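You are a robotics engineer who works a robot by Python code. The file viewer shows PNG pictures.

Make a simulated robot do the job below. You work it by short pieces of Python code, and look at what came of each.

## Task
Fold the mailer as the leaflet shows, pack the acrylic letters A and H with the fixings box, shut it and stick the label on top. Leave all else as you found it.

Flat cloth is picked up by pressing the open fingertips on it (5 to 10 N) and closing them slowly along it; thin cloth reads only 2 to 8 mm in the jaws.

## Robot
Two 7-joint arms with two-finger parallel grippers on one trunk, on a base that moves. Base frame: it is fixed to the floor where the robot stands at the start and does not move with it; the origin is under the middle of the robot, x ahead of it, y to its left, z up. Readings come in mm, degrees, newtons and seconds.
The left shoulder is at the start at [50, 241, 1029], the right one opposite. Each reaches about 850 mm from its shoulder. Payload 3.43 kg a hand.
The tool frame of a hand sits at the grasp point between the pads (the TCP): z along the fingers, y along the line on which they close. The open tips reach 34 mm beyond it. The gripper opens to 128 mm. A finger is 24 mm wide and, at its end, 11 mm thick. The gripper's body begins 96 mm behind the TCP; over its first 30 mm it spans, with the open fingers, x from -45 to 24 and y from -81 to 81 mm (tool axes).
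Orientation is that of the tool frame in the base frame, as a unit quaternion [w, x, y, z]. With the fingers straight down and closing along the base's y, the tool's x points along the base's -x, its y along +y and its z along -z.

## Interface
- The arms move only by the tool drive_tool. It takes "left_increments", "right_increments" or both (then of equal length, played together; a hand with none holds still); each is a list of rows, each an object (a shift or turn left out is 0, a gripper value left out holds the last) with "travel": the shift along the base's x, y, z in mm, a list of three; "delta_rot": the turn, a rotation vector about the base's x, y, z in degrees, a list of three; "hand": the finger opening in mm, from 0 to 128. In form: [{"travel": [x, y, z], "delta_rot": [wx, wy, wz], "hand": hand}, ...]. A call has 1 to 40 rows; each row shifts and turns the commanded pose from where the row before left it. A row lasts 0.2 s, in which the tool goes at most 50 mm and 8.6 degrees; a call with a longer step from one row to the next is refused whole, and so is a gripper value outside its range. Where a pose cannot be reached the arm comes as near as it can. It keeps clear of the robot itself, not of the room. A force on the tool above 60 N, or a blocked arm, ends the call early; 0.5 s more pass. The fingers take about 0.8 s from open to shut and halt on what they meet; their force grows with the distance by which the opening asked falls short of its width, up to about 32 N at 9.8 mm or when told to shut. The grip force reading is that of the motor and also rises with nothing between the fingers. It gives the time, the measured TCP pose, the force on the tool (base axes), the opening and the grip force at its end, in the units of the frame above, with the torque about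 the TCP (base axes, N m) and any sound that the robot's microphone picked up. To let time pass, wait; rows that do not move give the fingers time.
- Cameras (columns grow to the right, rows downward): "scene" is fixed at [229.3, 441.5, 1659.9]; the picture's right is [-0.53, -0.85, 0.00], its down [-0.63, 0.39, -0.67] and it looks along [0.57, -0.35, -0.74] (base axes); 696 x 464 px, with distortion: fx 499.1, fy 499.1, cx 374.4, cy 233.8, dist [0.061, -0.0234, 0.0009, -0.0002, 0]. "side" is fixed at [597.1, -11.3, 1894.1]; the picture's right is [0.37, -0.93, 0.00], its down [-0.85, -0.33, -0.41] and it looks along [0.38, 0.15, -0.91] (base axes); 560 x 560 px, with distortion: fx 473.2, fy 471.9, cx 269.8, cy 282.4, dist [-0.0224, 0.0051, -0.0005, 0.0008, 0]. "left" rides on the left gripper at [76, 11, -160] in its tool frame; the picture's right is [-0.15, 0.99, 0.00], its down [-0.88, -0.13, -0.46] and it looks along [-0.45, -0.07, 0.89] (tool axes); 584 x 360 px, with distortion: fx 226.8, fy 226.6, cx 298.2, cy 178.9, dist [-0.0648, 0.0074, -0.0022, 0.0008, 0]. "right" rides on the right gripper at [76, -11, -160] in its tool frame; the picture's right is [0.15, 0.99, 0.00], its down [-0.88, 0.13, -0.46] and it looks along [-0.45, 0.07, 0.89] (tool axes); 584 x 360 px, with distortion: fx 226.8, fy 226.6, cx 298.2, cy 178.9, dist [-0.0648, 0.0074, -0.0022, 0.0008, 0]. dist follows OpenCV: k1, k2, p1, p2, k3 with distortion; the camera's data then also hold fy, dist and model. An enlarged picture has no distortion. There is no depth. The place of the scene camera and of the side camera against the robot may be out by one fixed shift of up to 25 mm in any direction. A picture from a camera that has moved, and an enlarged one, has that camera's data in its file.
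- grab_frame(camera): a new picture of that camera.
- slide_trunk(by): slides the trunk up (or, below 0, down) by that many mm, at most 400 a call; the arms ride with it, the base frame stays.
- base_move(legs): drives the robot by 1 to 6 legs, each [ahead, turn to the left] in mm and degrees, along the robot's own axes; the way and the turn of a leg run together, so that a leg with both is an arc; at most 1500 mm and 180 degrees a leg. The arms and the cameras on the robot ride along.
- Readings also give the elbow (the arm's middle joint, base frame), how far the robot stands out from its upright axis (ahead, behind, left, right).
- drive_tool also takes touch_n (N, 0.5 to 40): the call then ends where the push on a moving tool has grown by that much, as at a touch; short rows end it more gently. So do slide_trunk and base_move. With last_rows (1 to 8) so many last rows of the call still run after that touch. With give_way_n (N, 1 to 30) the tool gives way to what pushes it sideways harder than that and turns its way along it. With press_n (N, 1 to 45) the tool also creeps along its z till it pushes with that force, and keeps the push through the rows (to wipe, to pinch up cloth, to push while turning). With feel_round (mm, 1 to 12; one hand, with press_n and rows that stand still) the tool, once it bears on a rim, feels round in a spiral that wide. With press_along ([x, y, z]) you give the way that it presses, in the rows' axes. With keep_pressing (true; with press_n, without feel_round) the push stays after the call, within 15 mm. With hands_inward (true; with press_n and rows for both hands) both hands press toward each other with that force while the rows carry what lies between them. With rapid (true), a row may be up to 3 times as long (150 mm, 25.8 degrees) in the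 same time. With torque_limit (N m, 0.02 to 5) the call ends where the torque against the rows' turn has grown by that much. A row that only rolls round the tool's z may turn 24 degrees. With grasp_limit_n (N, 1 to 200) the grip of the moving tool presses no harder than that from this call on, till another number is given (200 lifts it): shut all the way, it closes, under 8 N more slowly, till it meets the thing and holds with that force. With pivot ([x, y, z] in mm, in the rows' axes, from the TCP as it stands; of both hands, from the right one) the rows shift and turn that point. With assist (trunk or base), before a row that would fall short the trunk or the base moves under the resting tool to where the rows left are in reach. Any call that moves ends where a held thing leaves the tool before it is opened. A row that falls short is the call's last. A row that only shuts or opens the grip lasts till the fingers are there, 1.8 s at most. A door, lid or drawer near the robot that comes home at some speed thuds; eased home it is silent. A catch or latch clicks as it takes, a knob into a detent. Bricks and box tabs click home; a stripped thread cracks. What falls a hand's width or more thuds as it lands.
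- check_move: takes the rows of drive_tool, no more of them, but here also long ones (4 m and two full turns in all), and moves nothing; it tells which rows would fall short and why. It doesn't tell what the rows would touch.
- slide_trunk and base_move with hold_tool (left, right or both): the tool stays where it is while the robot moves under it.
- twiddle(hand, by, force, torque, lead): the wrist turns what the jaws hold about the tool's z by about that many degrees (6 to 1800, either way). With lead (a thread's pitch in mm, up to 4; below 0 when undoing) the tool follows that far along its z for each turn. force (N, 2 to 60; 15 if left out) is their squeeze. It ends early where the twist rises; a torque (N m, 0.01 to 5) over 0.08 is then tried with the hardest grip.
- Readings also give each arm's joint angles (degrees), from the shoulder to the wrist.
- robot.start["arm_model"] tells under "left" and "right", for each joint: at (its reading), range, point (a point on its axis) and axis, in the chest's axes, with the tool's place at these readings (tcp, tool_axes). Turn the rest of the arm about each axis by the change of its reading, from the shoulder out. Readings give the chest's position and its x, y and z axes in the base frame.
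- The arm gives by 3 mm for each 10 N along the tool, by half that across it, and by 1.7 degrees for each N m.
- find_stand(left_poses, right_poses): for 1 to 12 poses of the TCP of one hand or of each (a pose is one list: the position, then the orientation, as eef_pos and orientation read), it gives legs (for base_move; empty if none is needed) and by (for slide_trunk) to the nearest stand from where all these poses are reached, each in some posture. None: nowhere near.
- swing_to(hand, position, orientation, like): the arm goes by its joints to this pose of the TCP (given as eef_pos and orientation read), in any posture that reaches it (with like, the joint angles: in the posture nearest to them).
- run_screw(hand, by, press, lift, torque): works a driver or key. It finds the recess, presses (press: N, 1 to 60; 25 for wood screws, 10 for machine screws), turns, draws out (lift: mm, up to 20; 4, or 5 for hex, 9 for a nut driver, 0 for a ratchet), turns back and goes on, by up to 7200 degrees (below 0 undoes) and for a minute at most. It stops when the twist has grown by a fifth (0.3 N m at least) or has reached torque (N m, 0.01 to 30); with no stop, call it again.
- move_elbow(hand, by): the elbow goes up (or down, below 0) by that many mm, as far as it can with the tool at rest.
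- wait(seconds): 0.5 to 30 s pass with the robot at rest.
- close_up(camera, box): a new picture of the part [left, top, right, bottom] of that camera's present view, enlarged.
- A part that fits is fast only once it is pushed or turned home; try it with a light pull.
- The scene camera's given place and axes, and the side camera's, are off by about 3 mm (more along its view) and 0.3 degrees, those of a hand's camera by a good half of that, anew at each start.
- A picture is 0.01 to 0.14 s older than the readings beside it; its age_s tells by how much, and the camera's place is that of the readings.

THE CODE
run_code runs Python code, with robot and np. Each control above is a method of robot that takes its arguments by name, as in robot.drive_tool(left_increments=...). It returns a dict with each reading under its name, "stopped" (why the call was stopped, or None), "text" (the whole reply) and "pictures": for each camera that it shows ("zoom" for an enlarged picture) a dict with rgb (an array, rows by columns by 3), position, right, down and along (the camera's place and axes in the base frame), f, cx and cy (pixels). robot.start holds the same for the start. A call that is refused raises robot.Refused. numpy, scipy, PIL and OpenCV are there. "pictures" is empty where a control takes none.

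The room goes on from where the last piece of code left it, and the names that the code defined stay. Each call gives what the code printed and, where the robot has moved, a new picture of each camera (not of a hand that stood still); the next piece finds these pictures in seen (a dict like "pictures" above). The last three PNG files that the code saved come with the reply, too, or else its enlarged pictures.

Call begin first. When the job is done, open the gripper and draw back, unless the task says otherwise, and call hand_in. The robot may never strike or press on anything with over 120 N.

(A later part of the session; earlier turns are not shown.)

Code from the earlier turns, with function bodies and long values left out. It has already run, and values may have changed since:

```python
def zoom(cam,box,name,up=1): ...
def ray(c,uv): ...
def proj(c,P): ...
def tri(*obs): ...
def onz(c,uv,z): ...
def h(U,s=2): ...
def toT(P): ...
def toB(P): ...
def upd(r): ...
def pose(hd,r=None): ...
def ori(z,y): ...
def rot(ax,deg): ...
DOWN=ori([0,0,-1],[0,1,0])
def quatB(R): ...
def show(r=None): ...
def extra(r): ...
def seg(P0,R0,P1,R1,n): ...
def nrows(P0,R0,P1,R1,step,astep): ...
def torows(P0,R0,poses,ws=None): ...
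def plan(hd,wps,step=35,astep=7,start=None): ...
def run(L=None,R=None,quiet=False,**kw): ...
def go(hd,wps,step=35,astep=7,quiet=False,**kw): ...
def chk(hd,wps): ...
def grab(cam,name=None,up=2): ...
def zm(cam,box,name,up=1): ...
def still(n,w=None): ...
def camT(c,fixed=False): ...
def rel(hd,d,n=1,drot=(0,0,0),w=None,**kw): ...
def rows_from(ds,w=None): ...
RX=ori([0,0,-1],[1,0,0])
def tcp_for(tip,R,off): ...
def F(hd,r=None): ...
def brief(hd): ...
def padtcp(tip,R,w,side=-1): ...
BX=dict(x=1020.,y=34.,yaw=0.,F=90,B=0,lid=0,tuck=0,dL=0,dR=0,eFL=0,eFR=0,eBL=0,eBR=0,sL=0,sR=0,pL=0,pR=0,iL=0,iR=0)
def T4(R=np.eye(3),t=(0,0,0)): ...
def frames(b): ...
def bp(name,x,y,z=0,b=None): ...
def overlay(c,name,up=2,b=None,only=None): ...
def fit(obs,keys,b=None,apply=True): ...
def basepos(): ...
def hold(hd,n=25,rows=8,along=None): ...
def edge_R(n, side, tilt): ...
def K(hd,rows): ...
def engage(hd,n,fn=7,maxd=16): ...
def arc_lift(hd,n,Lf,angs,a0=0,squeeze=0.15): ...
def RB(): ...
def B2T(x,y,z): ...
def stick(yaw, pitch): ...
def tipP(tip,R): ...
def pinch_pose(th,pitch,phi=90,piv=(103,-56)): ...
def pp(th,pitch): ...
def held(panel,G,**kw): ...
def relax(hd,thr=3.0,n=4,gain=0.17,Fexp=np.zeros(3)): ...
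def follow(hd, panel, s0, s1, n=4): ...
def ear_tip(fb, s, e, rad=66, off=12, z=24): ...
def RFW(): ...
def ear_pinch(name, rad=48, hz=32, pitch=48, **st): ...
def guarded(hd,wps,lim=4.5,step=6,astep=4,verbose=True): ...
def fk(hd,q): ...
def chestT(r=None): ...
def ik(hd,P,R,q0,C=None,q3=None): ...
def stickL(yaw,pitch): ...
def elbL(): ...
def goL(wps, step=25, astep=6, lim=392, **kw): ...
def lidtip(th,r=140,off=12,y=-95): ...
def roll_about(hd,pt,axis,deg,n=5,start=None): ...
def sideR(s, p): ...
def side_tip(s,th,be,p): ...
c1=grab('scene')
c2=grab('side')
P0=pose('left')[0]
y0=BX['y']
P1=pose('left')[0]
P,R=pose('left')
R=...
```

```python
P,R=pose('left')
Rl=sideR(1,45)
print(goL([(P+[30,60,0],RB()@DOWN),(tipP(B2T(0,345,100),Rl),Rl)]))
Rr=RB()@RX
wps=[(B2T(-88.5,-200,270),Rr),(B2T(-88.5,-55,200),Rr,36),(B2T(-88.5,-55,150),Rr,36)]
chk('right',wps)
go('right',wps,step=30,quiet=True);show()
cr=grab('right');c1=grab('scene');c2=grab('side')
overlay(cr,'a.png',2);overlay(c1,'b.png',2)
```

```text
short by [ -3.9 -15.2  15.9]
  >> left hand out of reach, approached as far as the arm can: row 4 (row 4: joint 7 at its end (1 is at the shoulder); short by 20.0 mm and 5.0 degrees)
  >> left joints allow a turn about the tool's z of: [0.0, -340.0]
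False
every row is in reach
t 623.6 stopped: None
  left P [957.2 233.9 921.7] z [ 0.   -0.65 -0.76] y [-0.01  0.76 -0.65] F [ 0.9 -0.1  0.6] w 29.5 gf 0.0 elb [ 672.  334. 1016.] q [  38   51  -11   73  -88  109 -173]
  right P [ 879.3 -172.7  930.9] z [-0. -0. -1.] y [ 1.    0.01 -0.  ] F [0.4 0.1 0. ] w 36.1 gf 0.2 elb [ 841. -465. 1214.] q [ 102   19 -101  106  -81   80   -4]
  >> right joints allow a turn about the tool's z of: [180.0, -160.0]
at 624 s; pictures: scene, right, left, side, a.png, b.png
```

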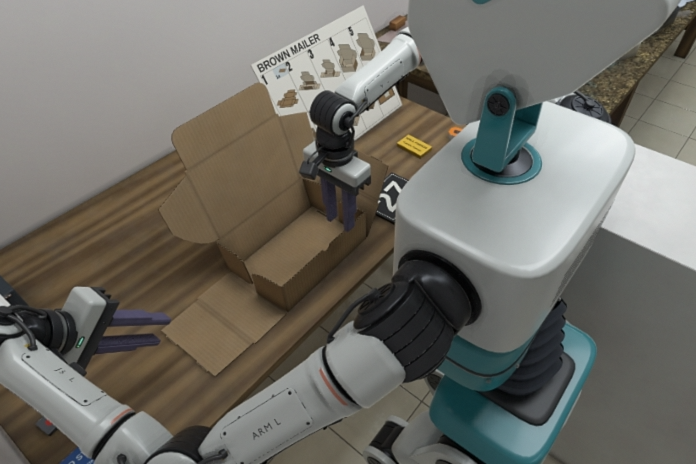

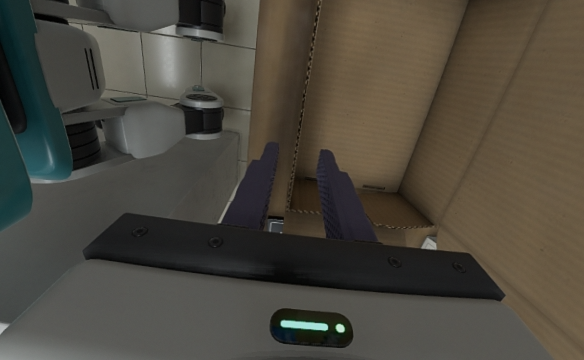

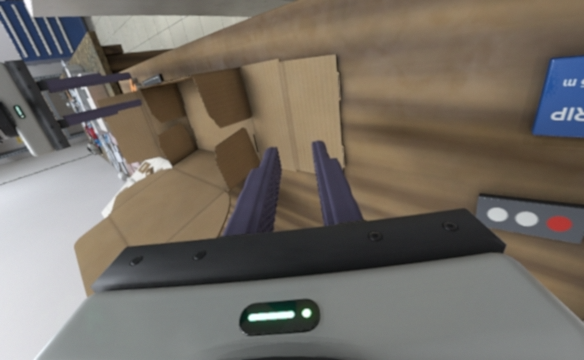

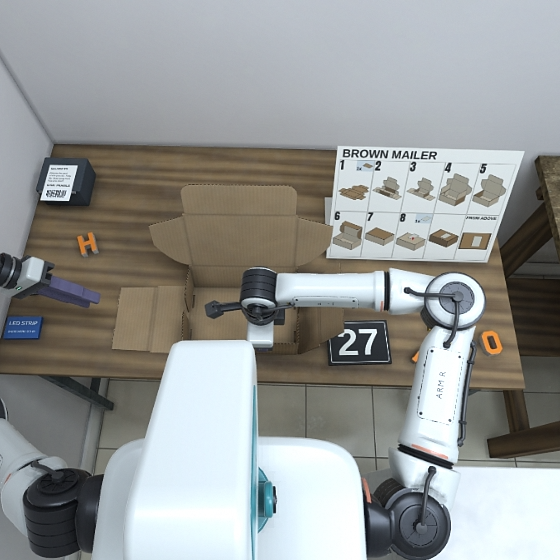

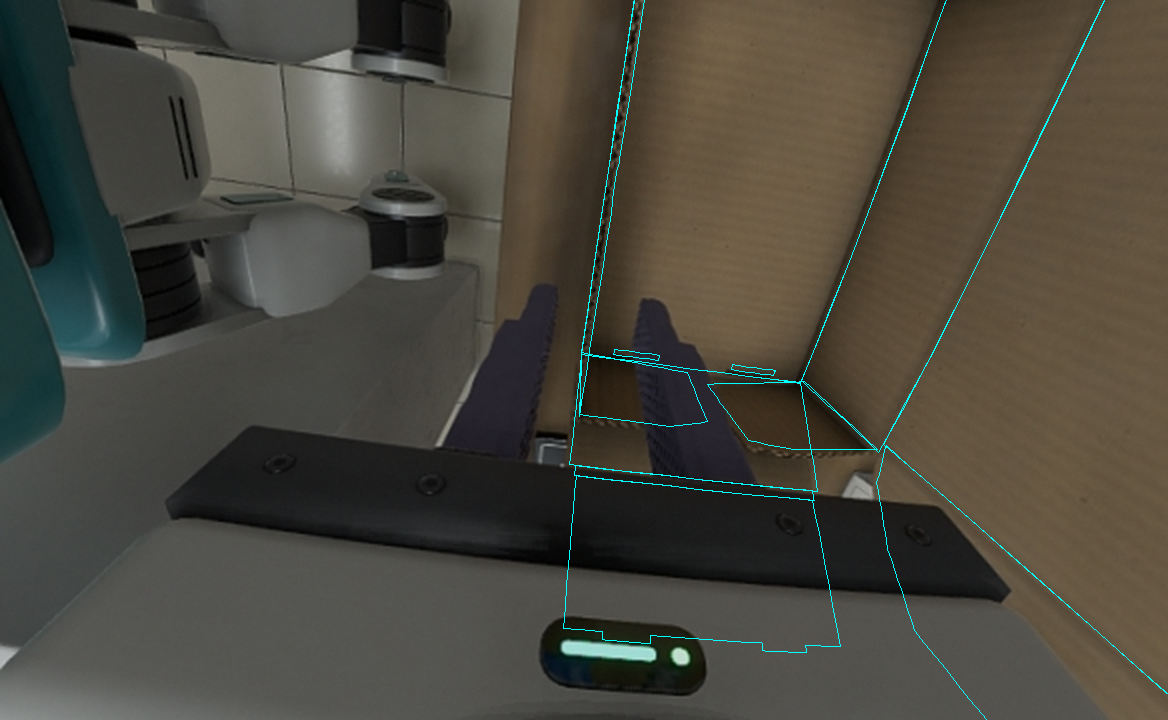

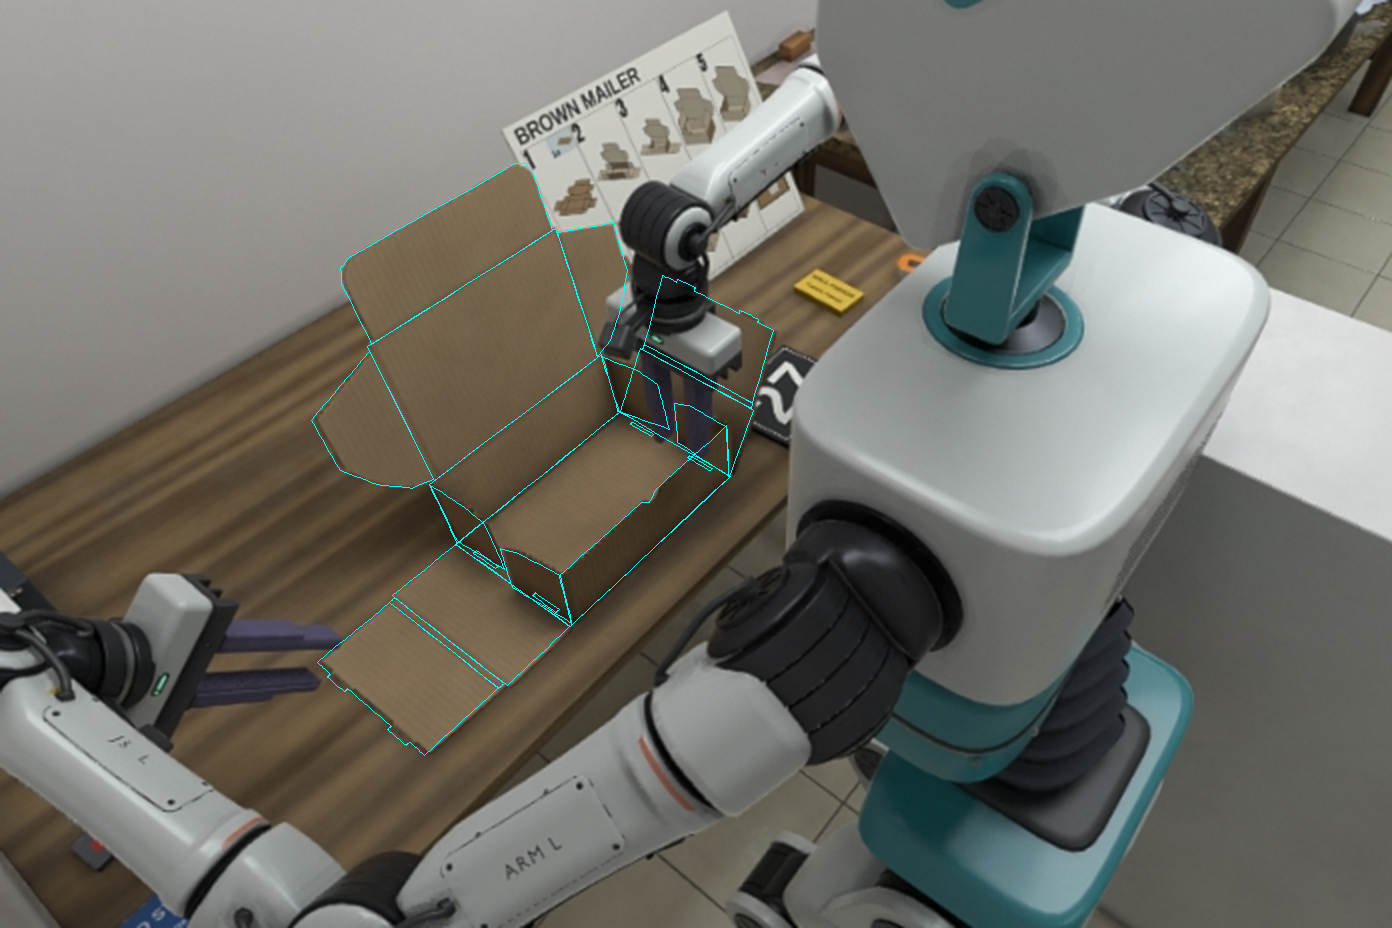

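```python
P,R=pose('left')
run(L=[{'travel':[0,0,0],'delta_rot':(toB(R[:,2])*-15).tolist(),'hand':0} for _ in range(12)]+still(2),quiet=True);show()
def sideL(p): return sideR(1,p)@rot('z',180)
Rl=sideL(48)
print(goL([(tipP(B2T(0,340,80),Rl),Rl)]))
ok=guarded('right',[(B2T(-88.5,-55,z),Rr) for z in (110,70,38)],step=10)
run(R=still(1,0)+still(3),quiet=True);brief('right')
relax('right',2.0)
show()
```

```text
t 626.4 stopped: None
  left P [959.1 232.9 917.9] z [ 0.   -0.65 -0.76] y [ 0.01 -0.76  0.65] F [ 0.2 -0.5 -0.4] w 0.0 gf 25.3 elb [ 662.  355. 1048.] q [ 44  59 -29  72 -76 100   6]
  right P [ 879.2 -172.7  931.2] z [ 0. -0. -1.] y [1.   0.01 0.  ] F [ 0.5  0.  -0.3] w 36.1 gf 0.0 elb [ 837. -466. 1217.] q [ 102   19 -101  106  -81   80   -4]
  >> left joints allow a turn about the tool's z of: [170.0, -170.0]
ok elbow [ 666.  352. 1043.] [ 43  58 -30  66 -76  99  -1]
True
0 right [ 874.6 -177.1  892.8] F [ 0.1 -0.1 -0.6] T [-0.01, 0.0, 0.01] w 36.1 
1 right [ 875.1 -174.6  851.7] F [ 0.2 -0.1  0.2] T [0.03, 0.02, 0.0] w 36.1 
2 right [ 878.6 -177.5  820.5] F [ 0.4  0.1 -0.6] T [0.01, -0.0, 0.0] w 36.1 
right [ 878.2 -177.7  820.4] F [ 0.7 -0.1  0.5] T [-0.02, 0.02, 0.02] w 2.8 
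right [ 878.2 -177.7  820.4] F [ 0.7 -0.1  0.5] T [-0.02, 0.02, 0.02] w 2.8 
t 632.7 stopped: None
  left P [961.7 244.5 887.1] z [ 0.   -0.66 -0.75] y [ 0.   -0.75  0.66] F [ 0.6  0.1 -0.5] w 0.0 gf 24.9 elb [ 666.  352. 1043.] q [ 43  58 -30  66 -77  98  -1]
  right P [ 878.2 -177.7  820.4] z [ 0.    0.01 -1.  ] y [1.   0.01 0.  ] F [ 0.7 -0.1  0.5] w 2.8 gf 31.5 elb [ 849. -460. 1156.] q [  91   17 -110  104  -94   70   -3]
  >> right joints allow a turn about the tool's z of: [170.0, -170.0]
at 633 s; pictures: scene, right, left, side
```

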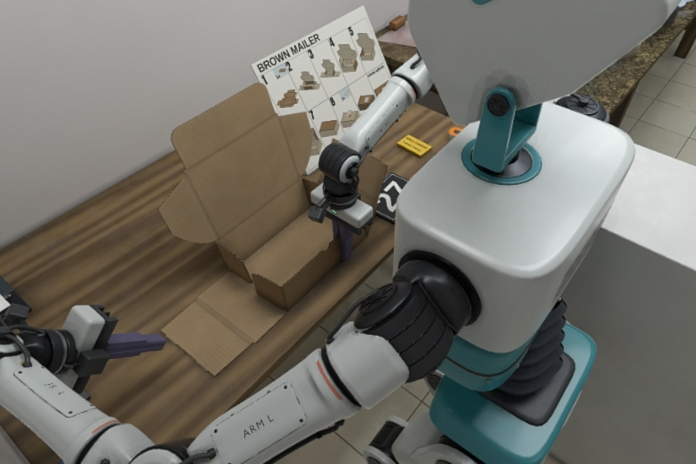

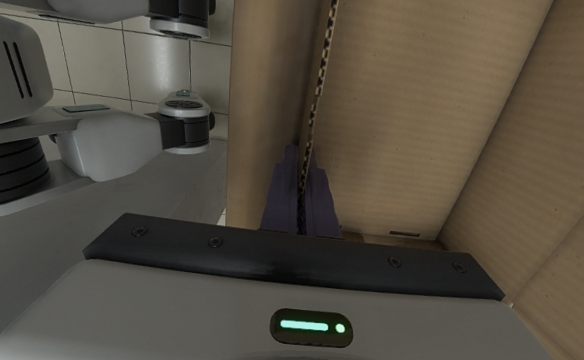

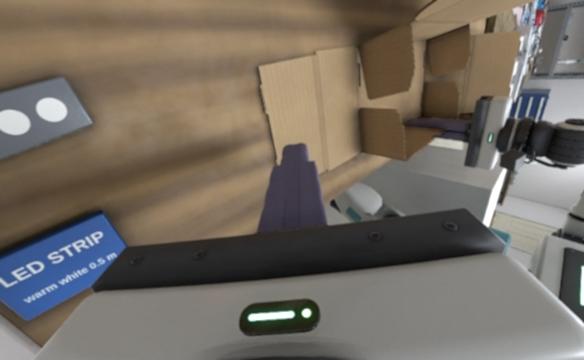

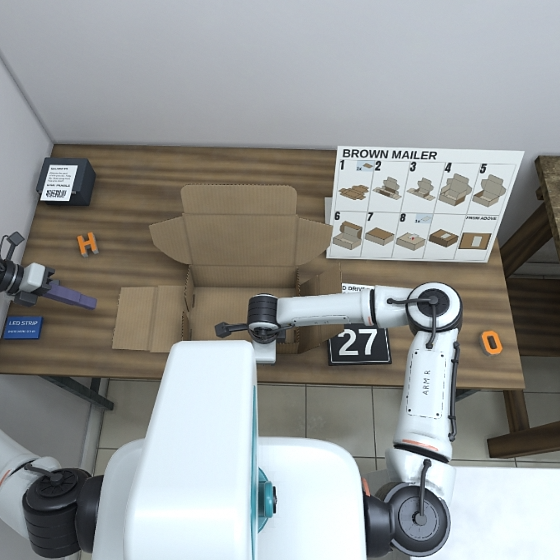

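```python
S0=pose('right');piv=B2T(0,-133,-1)
ok=guarded('right',roll_about('right',piv,'x',10,4),lim=8,step=10)
S1=pose('right')
c1=grab('scene');cl=grab('left','a.png')
zm('scene',(120,230,330,400),'b.png',1)
```

```text
0 right [ 880.6 -178.3  823.5] F [-0.5 -0.4 -0.9] T [-0.15, -0.04, -0.04] w 2.8 
1 right [ 876.5 -180.6  827.6] F [ 0.  -0.8  0.3] T [-0.19, -0.07, 0.06] w 2.8 
2 right [ 878.6 -184.4  830.7] F [-1.1 -0.3  2.2] T [-0.24, -0.01, 0.02] w 2.8 
3 right [ 878.1 -185.8  832.2] F [-0.1 -0.4  3.3] T [-0.34, -0.04, 0.02] w 2.8
at 636 s; pictures: scene, right, side, a.png, b.png
```

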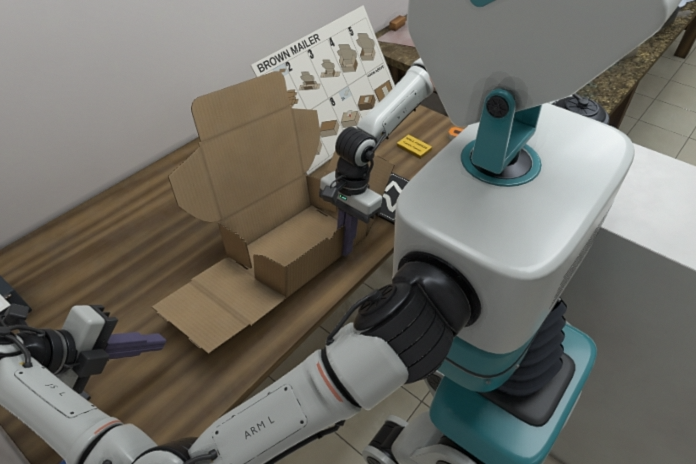

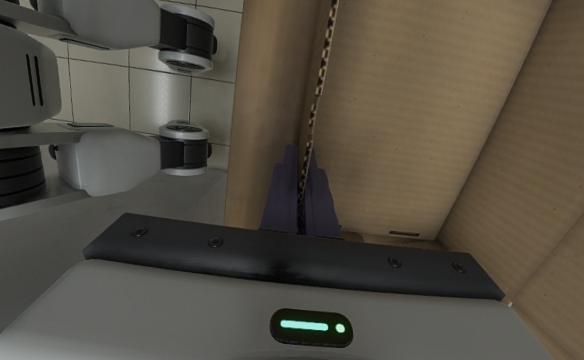

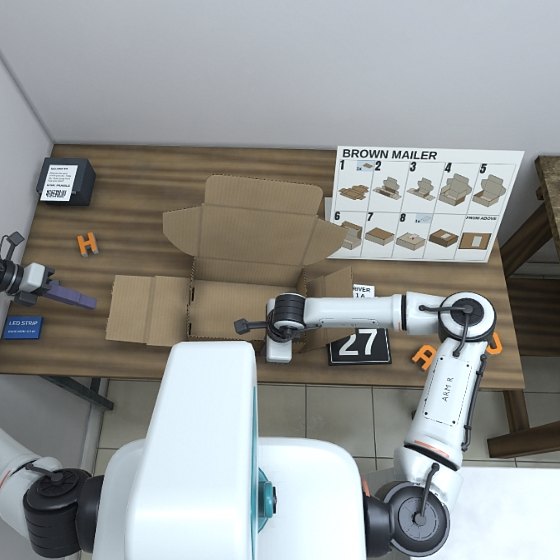

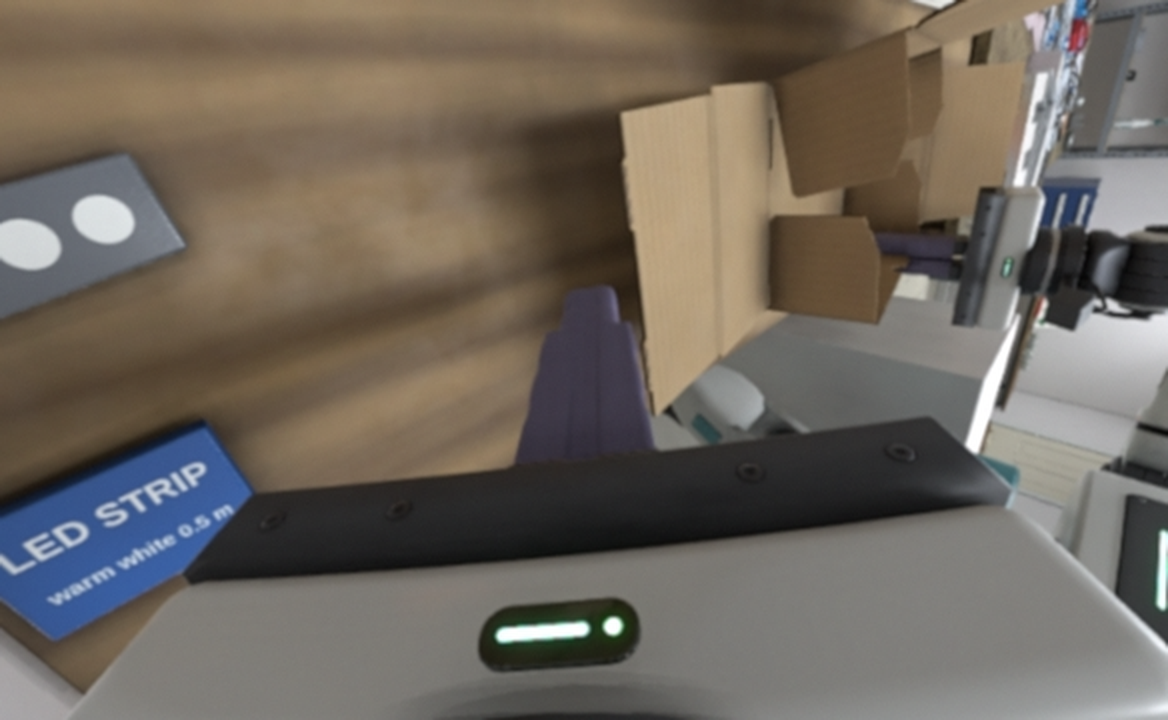

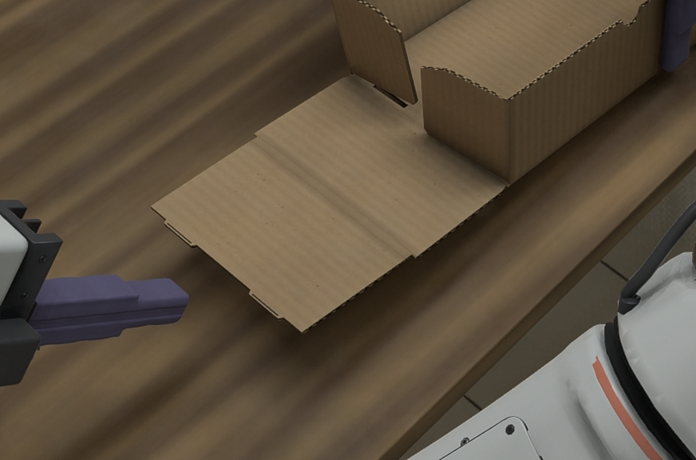

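```python
Rl=sideL(48)
ok=guarded('left',[(tipP(B2T(0,335,50),Rl),Rl),(tipP(B2T(0,315,32),Rl),Rl),(tipP(side_tip(1,17,3,48),Rl),Rl)],lim=4,step=10)
print(elbL())
if ok:
    w=roll_about('right',piv,'x',-10,4)
    w[-1]=(S0[0]+[0,0,-1.2],S0[1])
    ok=guarded('right',w,lim=10,step=10)
brief('left')
zm('scene',(120,200,360,400),'b.png',1)
```

```text
0 left [958.2 236.2 857.2] F [-0.   0.5 -0.3] T [0.03, -0.01, 0.0] w 0.0 
1 left [964.  218.1 838.9] F [-0.8  0.3 -0.2] T [-0.02, -0.0, -0.01] w 0.0 
2 left [961.8 197.  830.6] F [-0.1 -0.2  0.6] T [-0.03, 0.0, 0.02] w 0.0 
[ 660.2  338.  1010.6]
0 right [ 879.4 -181.8  830.4] F [0.3 0.2 5.1] T [-0.39, -0.04, 0.14] w 2.8 
1 right [ 878.  -183.4  827.7] F [1.5 1.8 6.7] T [-0.42, -0.09, 0.05] w 2.8 
2 right [ 879.6 -180.5  823.2] F [ 2.1 -1.6  9.1] T [-0.66, -0.15, 0.04] w 2.8 
3 right [ 878.2 -177.2  820.5] F [ 2.1 -4.2 11. ] T [-0.36, -0.08, -0.02] w 2.8 
HALT at 3
left [961.7 197.4 830.8] F [-0.1  1.1 -1.4] T [0.04, 0.03, -0.03] w 0.0
at 642 s; pictures: scene, right, left, side, b.png
```

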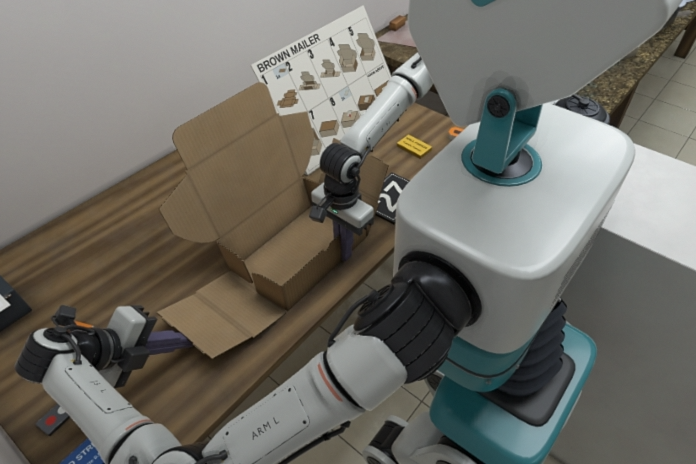

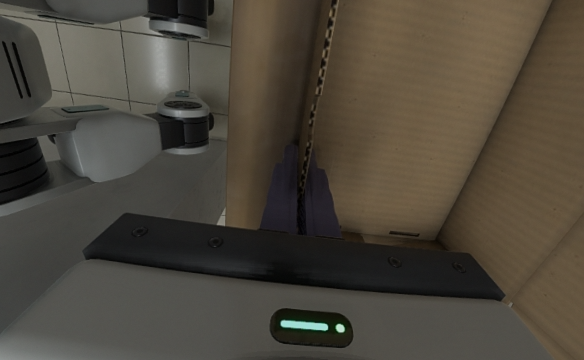

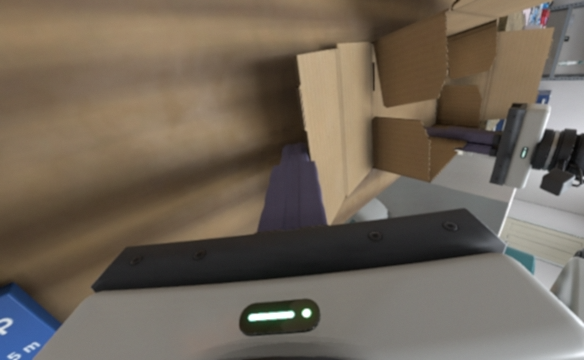

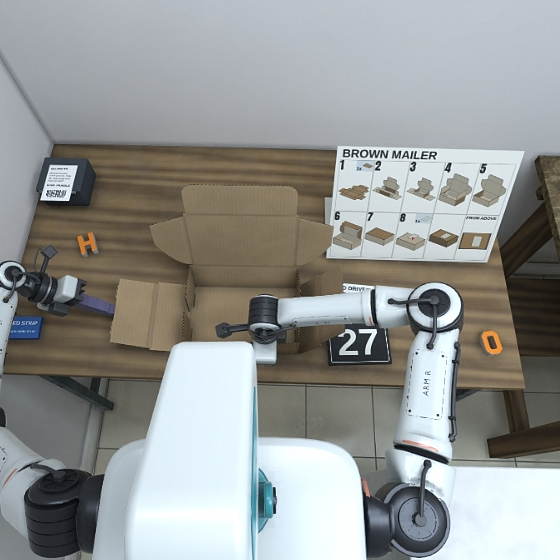

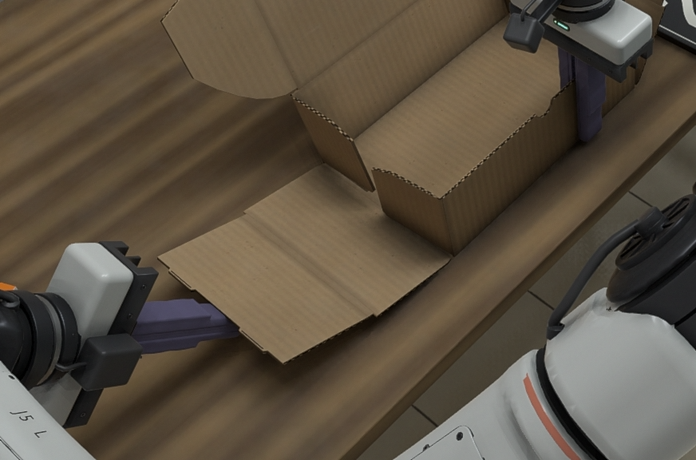

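```python
relax('right',2.5,Fexp=np.array([0,0,6.]))
seq=[(22,5),(28,8),(36,12),(44,15),(52,17),(62,18),(72,19)]
w=[]
for th,be in seq:
    p=np.clip(th+be-5,48,70);R=sideL(p);w.append((tipP(side_tip(1,th,be,p),R),R))
ok=guarded('left',w,lim=5,step=8);print(elbL());brief('right')
zm('scene',(120,160,380,360),'b.png',1)
```

```text
right [ 878.3 -177.1  820.5] F [0.6 0.1 7.7] T [-0.43, -0.08, -0.04] w 2.8 
0 left [962.5 188.1 849. ] F [-0.1  2.1 -0.8] T [0.01, 0.01, -0.02] w 0.0 
1 left [960.9 175.5 870.8] F [ 0.   0.9 -1.2] T [-0.0, -0.01, -0.01] w 0.0 
2 left [964.  158.6 895. ] F [-0.5  0.4 -1. ] T [0.01, 0.01, 0.01] w 0.0 
3 left [960.4 139.1 916.9] F [ 0.8  0.9 -0.8] T [0.02, -0.03, -0.02] w 0.0 
4 left [961.7 117.1 933.7] F [-0.3  1.4 -0.4] T [0.08, -0.03, 0.01] w 0.0 
5 left [963.9  88.2 949.3] F [-0.3  0.4 -0.3] T [0.02, 0.03, -0.03] w 0.0 
6 left [964.4  62.9 958.3] F [ 0.1  1.1 -0.8] T [0.03, -0.02, 0.02] w 0.0 
[ 742.7  307.4 1064.5]
right [ 878.2 -177.7  820.5] F [2.3 0.1 7.4] T [-0.39, -0.05, -0.06] w 2.8
at 654 s; pictures: scene, left, side, b.png
```

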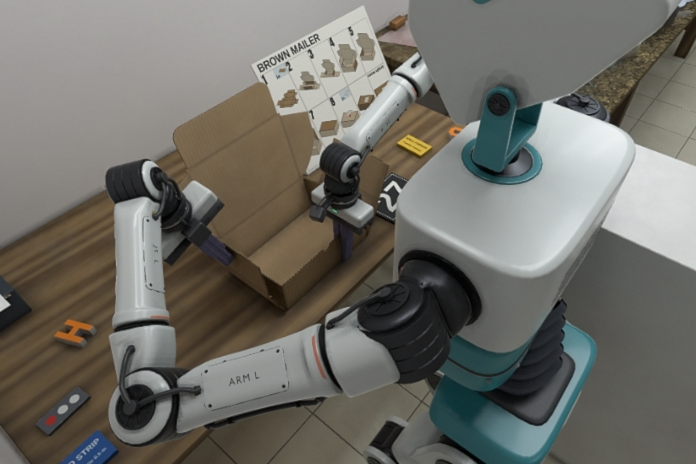

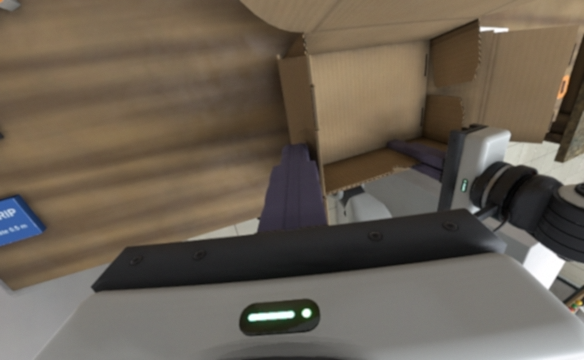

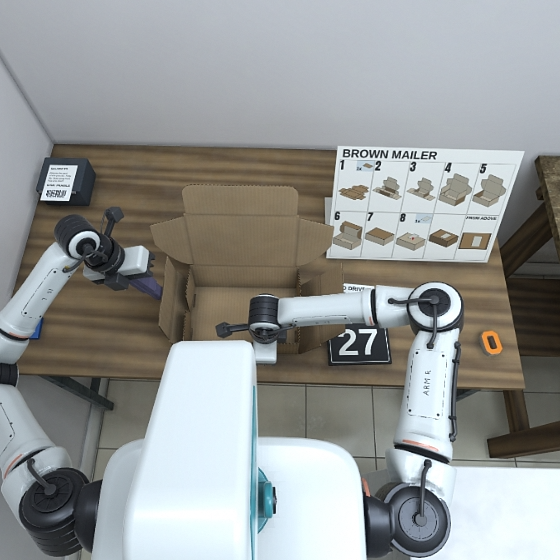

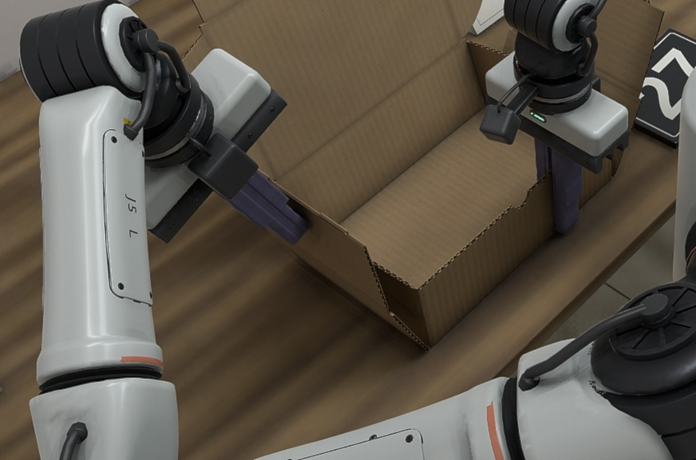

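```python
w=[]
for th,be in [(81,20),(88,22),(91,26)]:
    R=sideL(70);w.append((tipP(side_tip(1,th,be,70),R),R))
ok=guarded('left',w,lim=5,step=8);print(elbL());brief('right')
BX.update(sL=90,pL=13,iL=13)
c1=zm('scene',(160,160,400,330),'b.png',1);overlay(c1,'b.png',2)
cl=grab('left');overlay(cl,'a.png',2)
```

```text
0 left [962.4  39.8 963.8] F [-0.   0.2  0.9] T [0.02, 0.0, 0.03] w 0.0 
1 left [964.9  21.1 964.2] F [0.2 0.8 0.4] T [0.04, -0.01, 0.03] w 0.0 
2 left [964.    6.4 961.7] F [0.6 1.8 0.4] T [0.09, 0.0, 0.03] w 0.0 
[ 768.1  278.5 1059. ]
right [ 878.4 -177.4  819.2] F [ 0.1 -1.5  7.7] T [-0.33, -0.12, 0.06] w 2.8
at 658 s; pictures: scene, left, side, b.png, a.png
```

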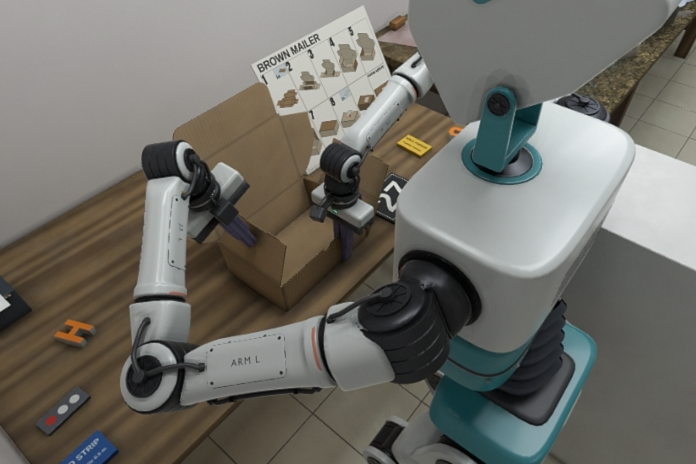

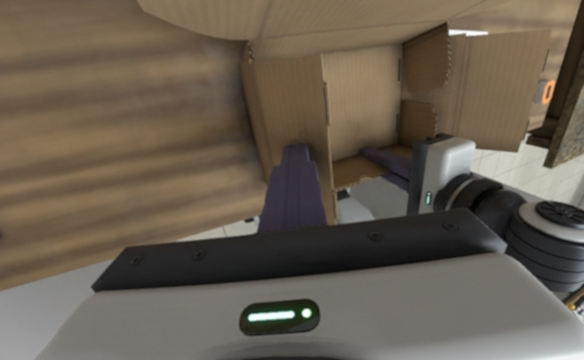

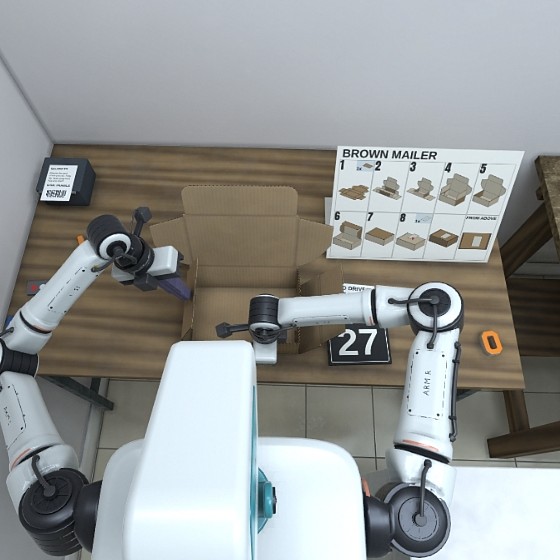

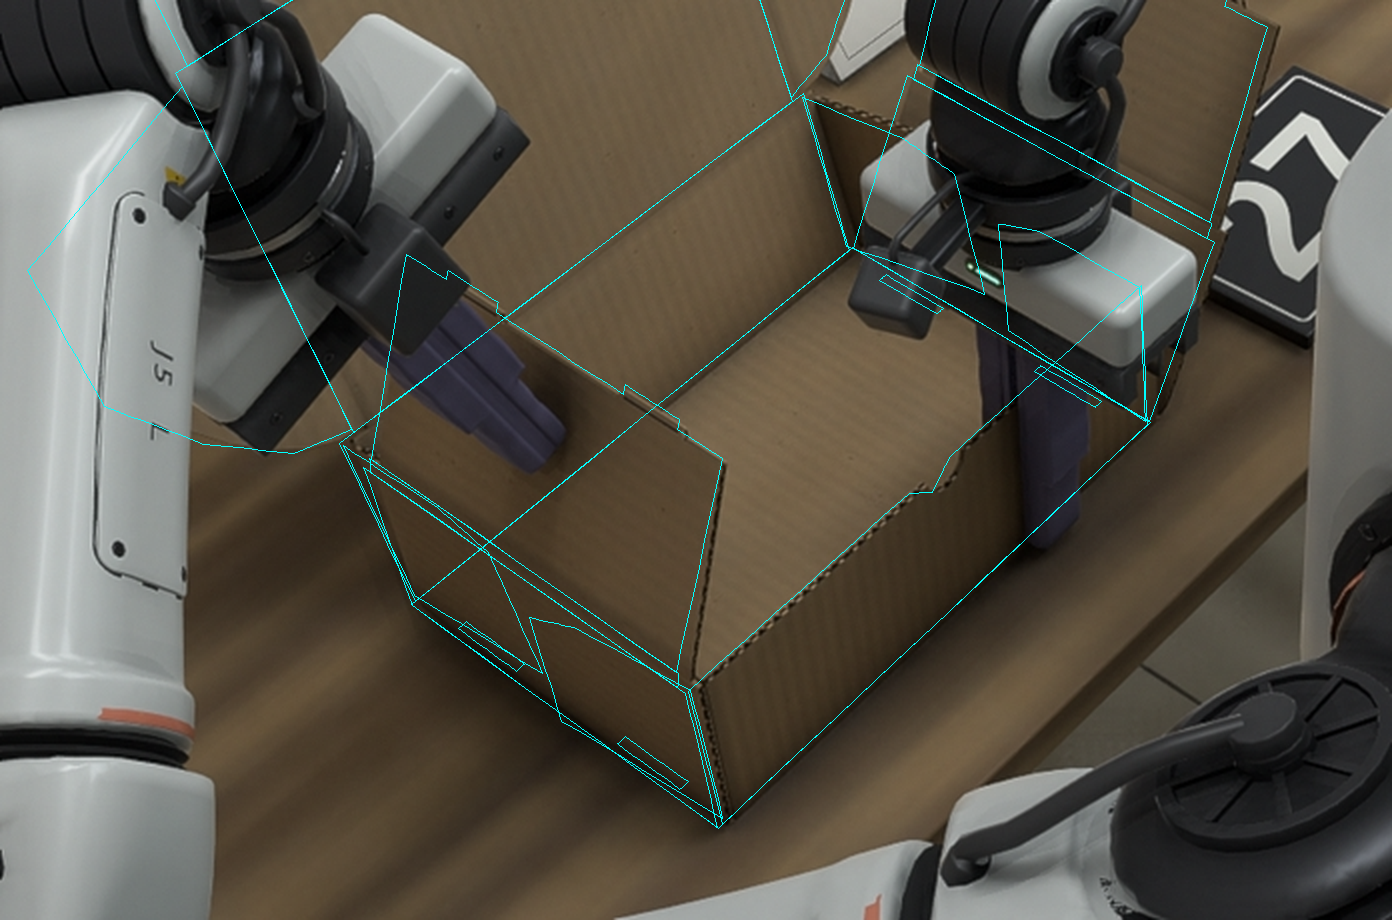

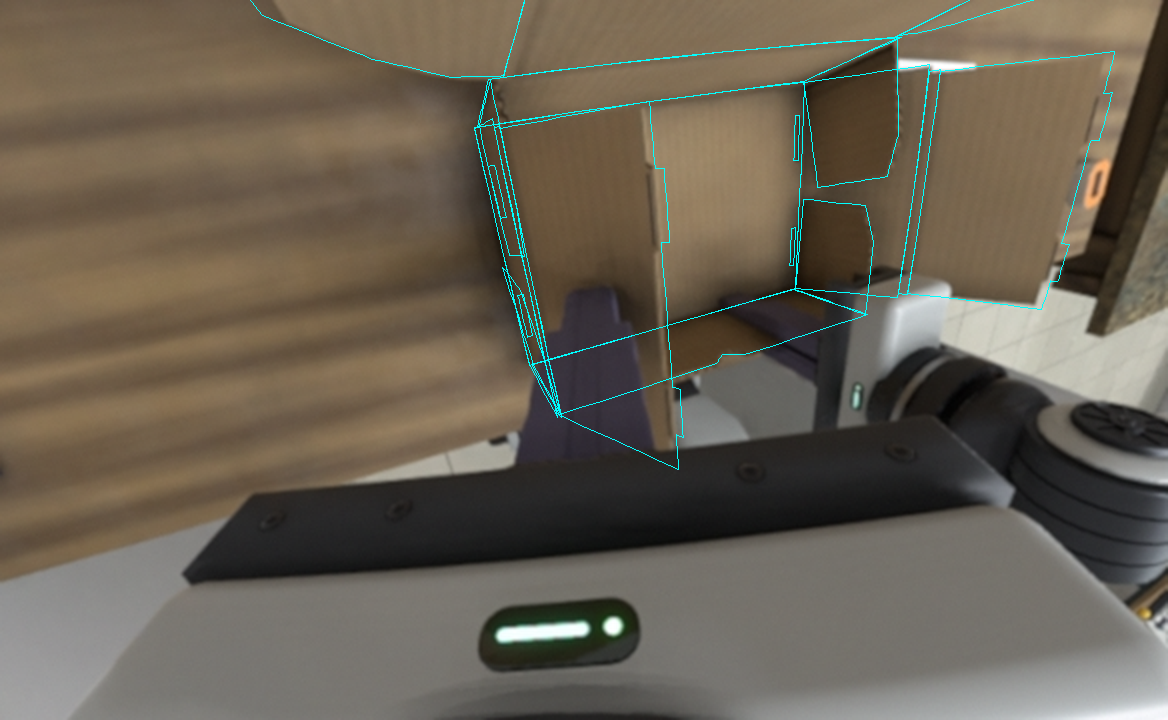

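```python
def roll_pose(s,Yo,zo,w,p,flip=True,X=0):
    pr=np.radians(p);e=np.array([np.sin(pr),-np.cos(pr)]);d=np.array([-np.cos(pr),-np.sin(pr)])
    t=np.array([Yo,zo])-w/2*e-34*d
    R=sideR(s,p)@rot('z',180 if flip else 0)
    return (B2T(X,s*t[0],t[1]),R,w)
w=[roll_pose(1,*a,X=-4) for a in [(141,137,32,70),(144,126,54,70),(145,108,68,70),(145,90,72,70),(145,74,72,70)]]
ok=guarded('left',w,lim=6,step=6);print(elbL());brief('right')
c1=zm('scene',(180,190,360,320),'b.png',1)
cl=grab('left','a.png')
```

```text
0 left [959.   19.  957.5] F [1.3 0.7 1.8] T [-0.03, -0.03, 0.06] w 32.1 
1 left [959.9  10.8 947.5] F [0.7 0.9 2.2] T [-0.04, 0.01, 0.01] w 54.0 
2 left [959.    3.  936.6] F [ 1.2 -0.5  3.2] T [-0.14, 0.01, 0.05] w 68.0 
3 left [959.    3.  914.3] F [-0.1 -1.4  3.4] T [-0.17, -0.01, -0.06] w 72.1 
4 left [958.9   2.3 901.5] F [-0.7 -0.7  3.3] T [-0.19, -0.0, -0.06] w 72.2 
[ 751.9  283.2 1036.2]
right [ 878.5 -177.5  819.1] F [ 1.2 -0.2  7.3] T [-0.36, -0.07, 0.02] w 2.8
at 663 s; pictures: scene, left, side, b.png, a.png
```

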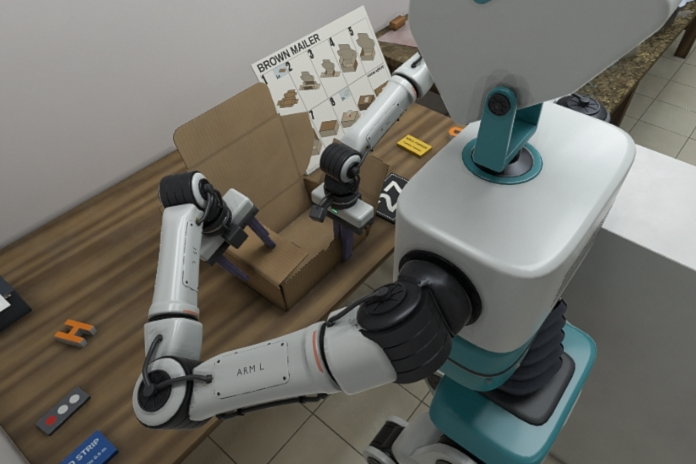

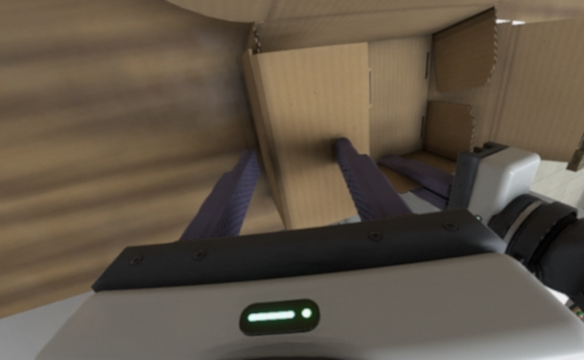

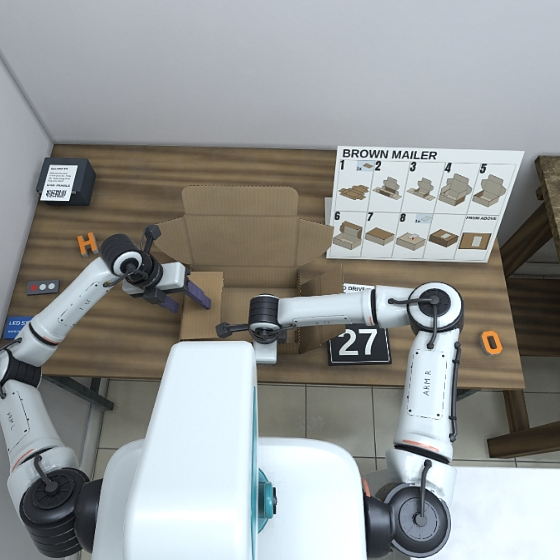

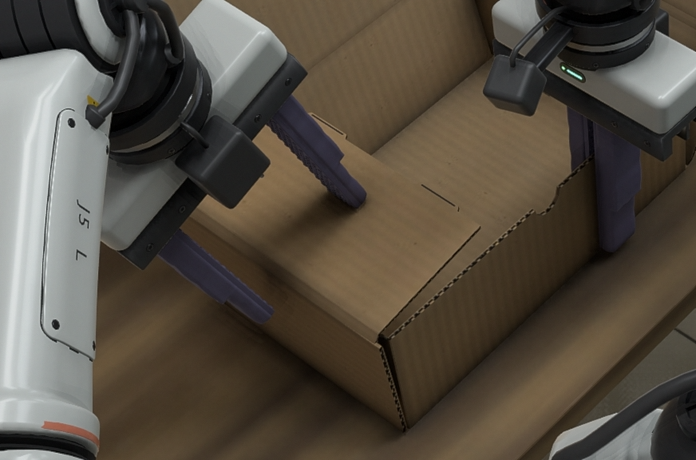

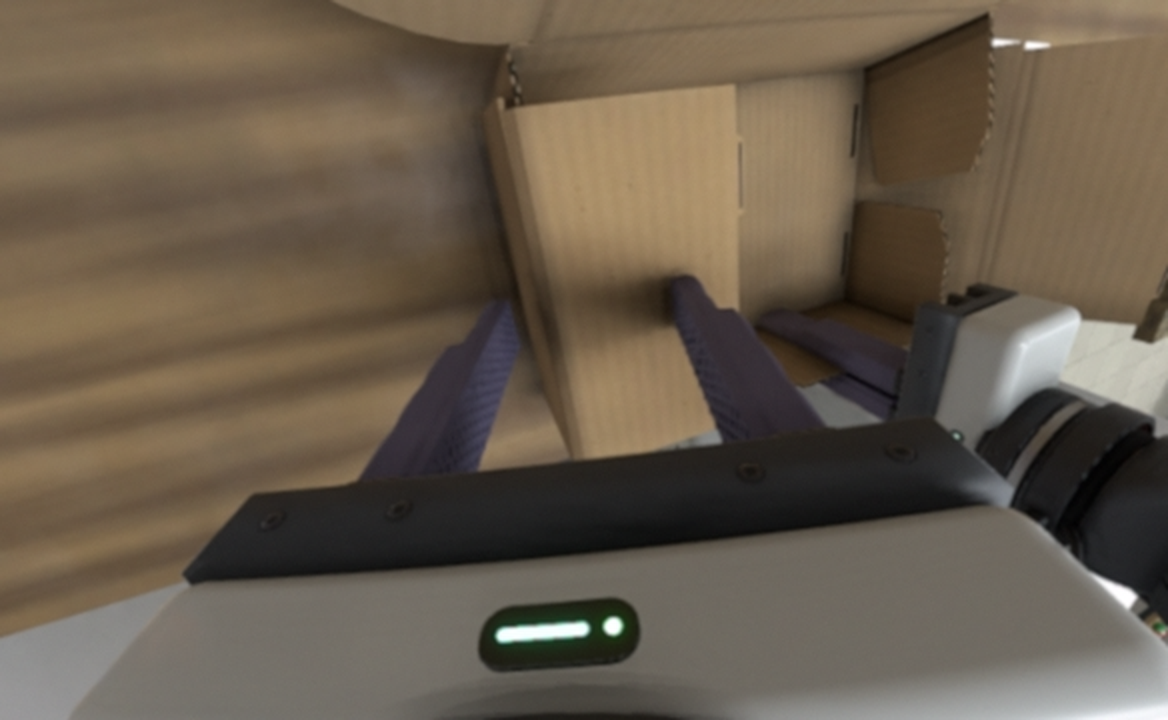

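```python
w=[roll_pose(1,*a,X=-4) for a in [(138,66,66,73),(137,58,63,78),(137,50,59,83),(137,42,49,88)]]
ok=guarded('left',w,lim=8,step=5);print(elbL());brief('right')
c1=zm('scene',(180,190,360,320),'b.png',1)
cl=grab('left','a.png')
```

```text
0 left [960.8  -2.1 890.1] F [ 0.3 -0.1  4.3] T [-0.19, 0.0, -0.03] w 66.5 
1 left [959.9  -5.1 882.6] F [0.9 1.3 8.9] T [-0.3, -0.01, -0.01] w 63.8 
HALT at 1
[ 765.6  262.8 1036.1]
right [ 878.5 -177.5  819.1] F [1.1 1.  7.5] T [-0.38, -0.06, -0.04] w 2.8
at 666 s; pictures: scene, left, side, b.png, a.png
```

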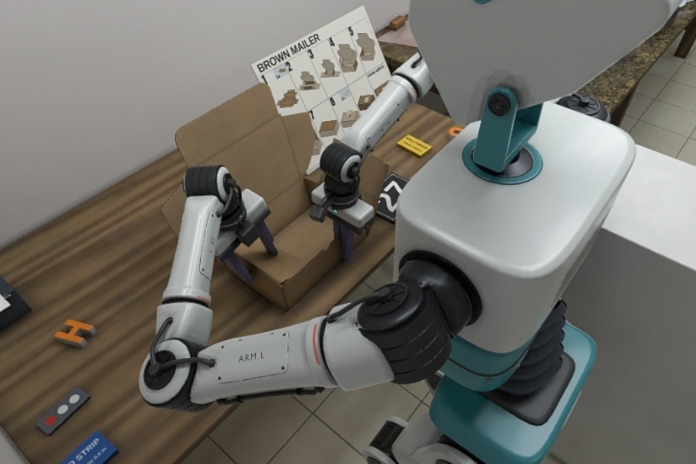

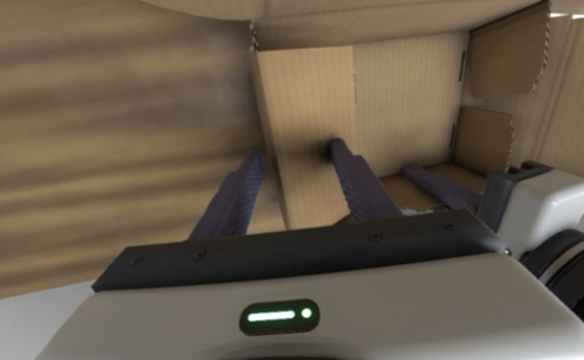

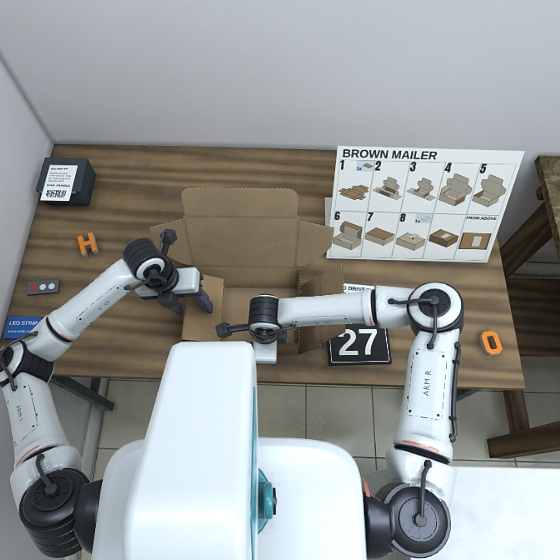

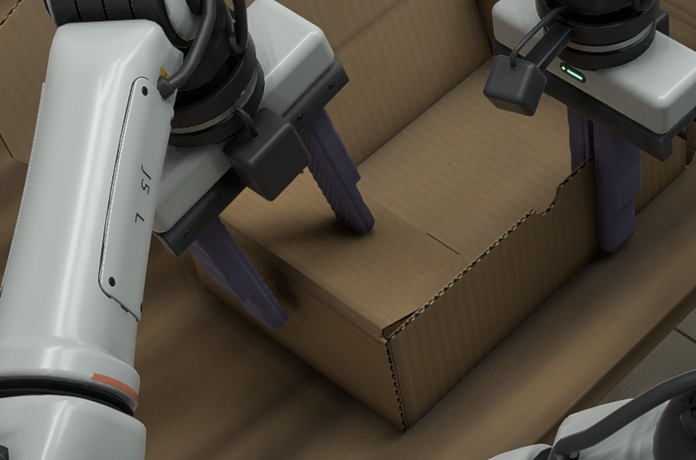

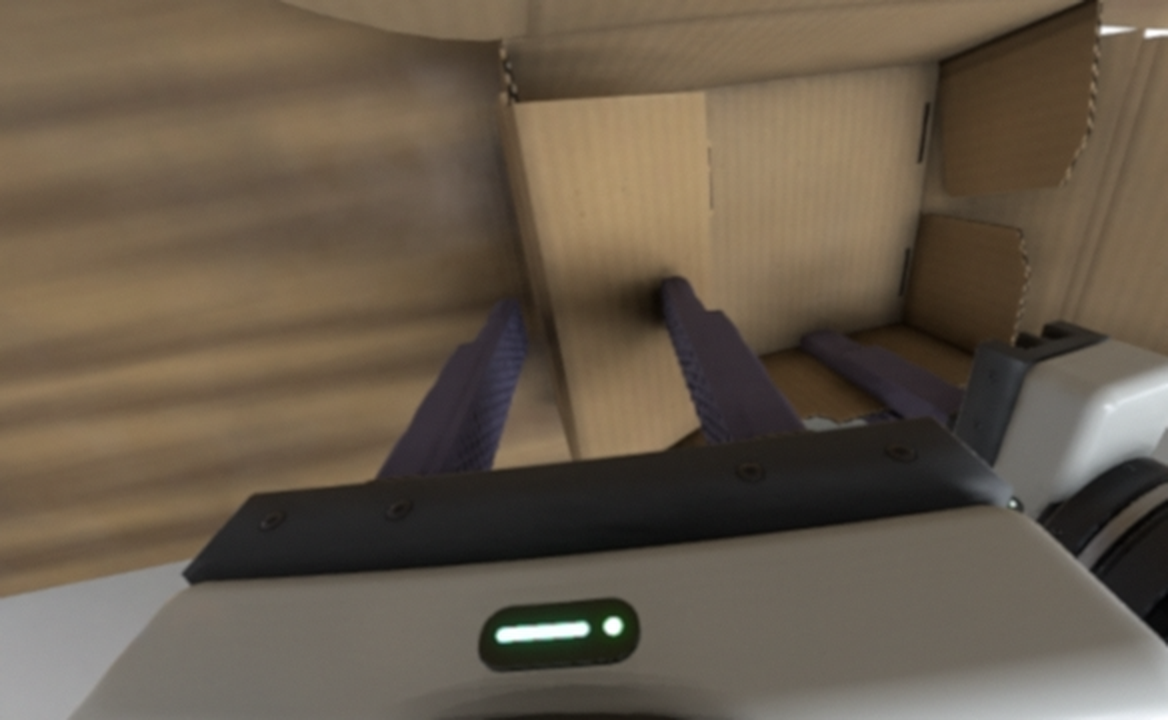

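```python
cz=zm('left',(220,0,380,100),'a.png',2)
BX.update(sL=90,pL=53,iL=53)
cl=grab('left');overlay(cl,'b.png',2)
c2=zm('side',(140,170,340,370),'c.png',1);overlay(c2,'c.png',2)
brief('left')
```

```text
left [959.9  -5.1 882.6] F [0.9 1.3 8.9] T [-0.3, -0.01, -0.01] w 63.8
at 666 s; pictures: a.png, b.png, c.png
```

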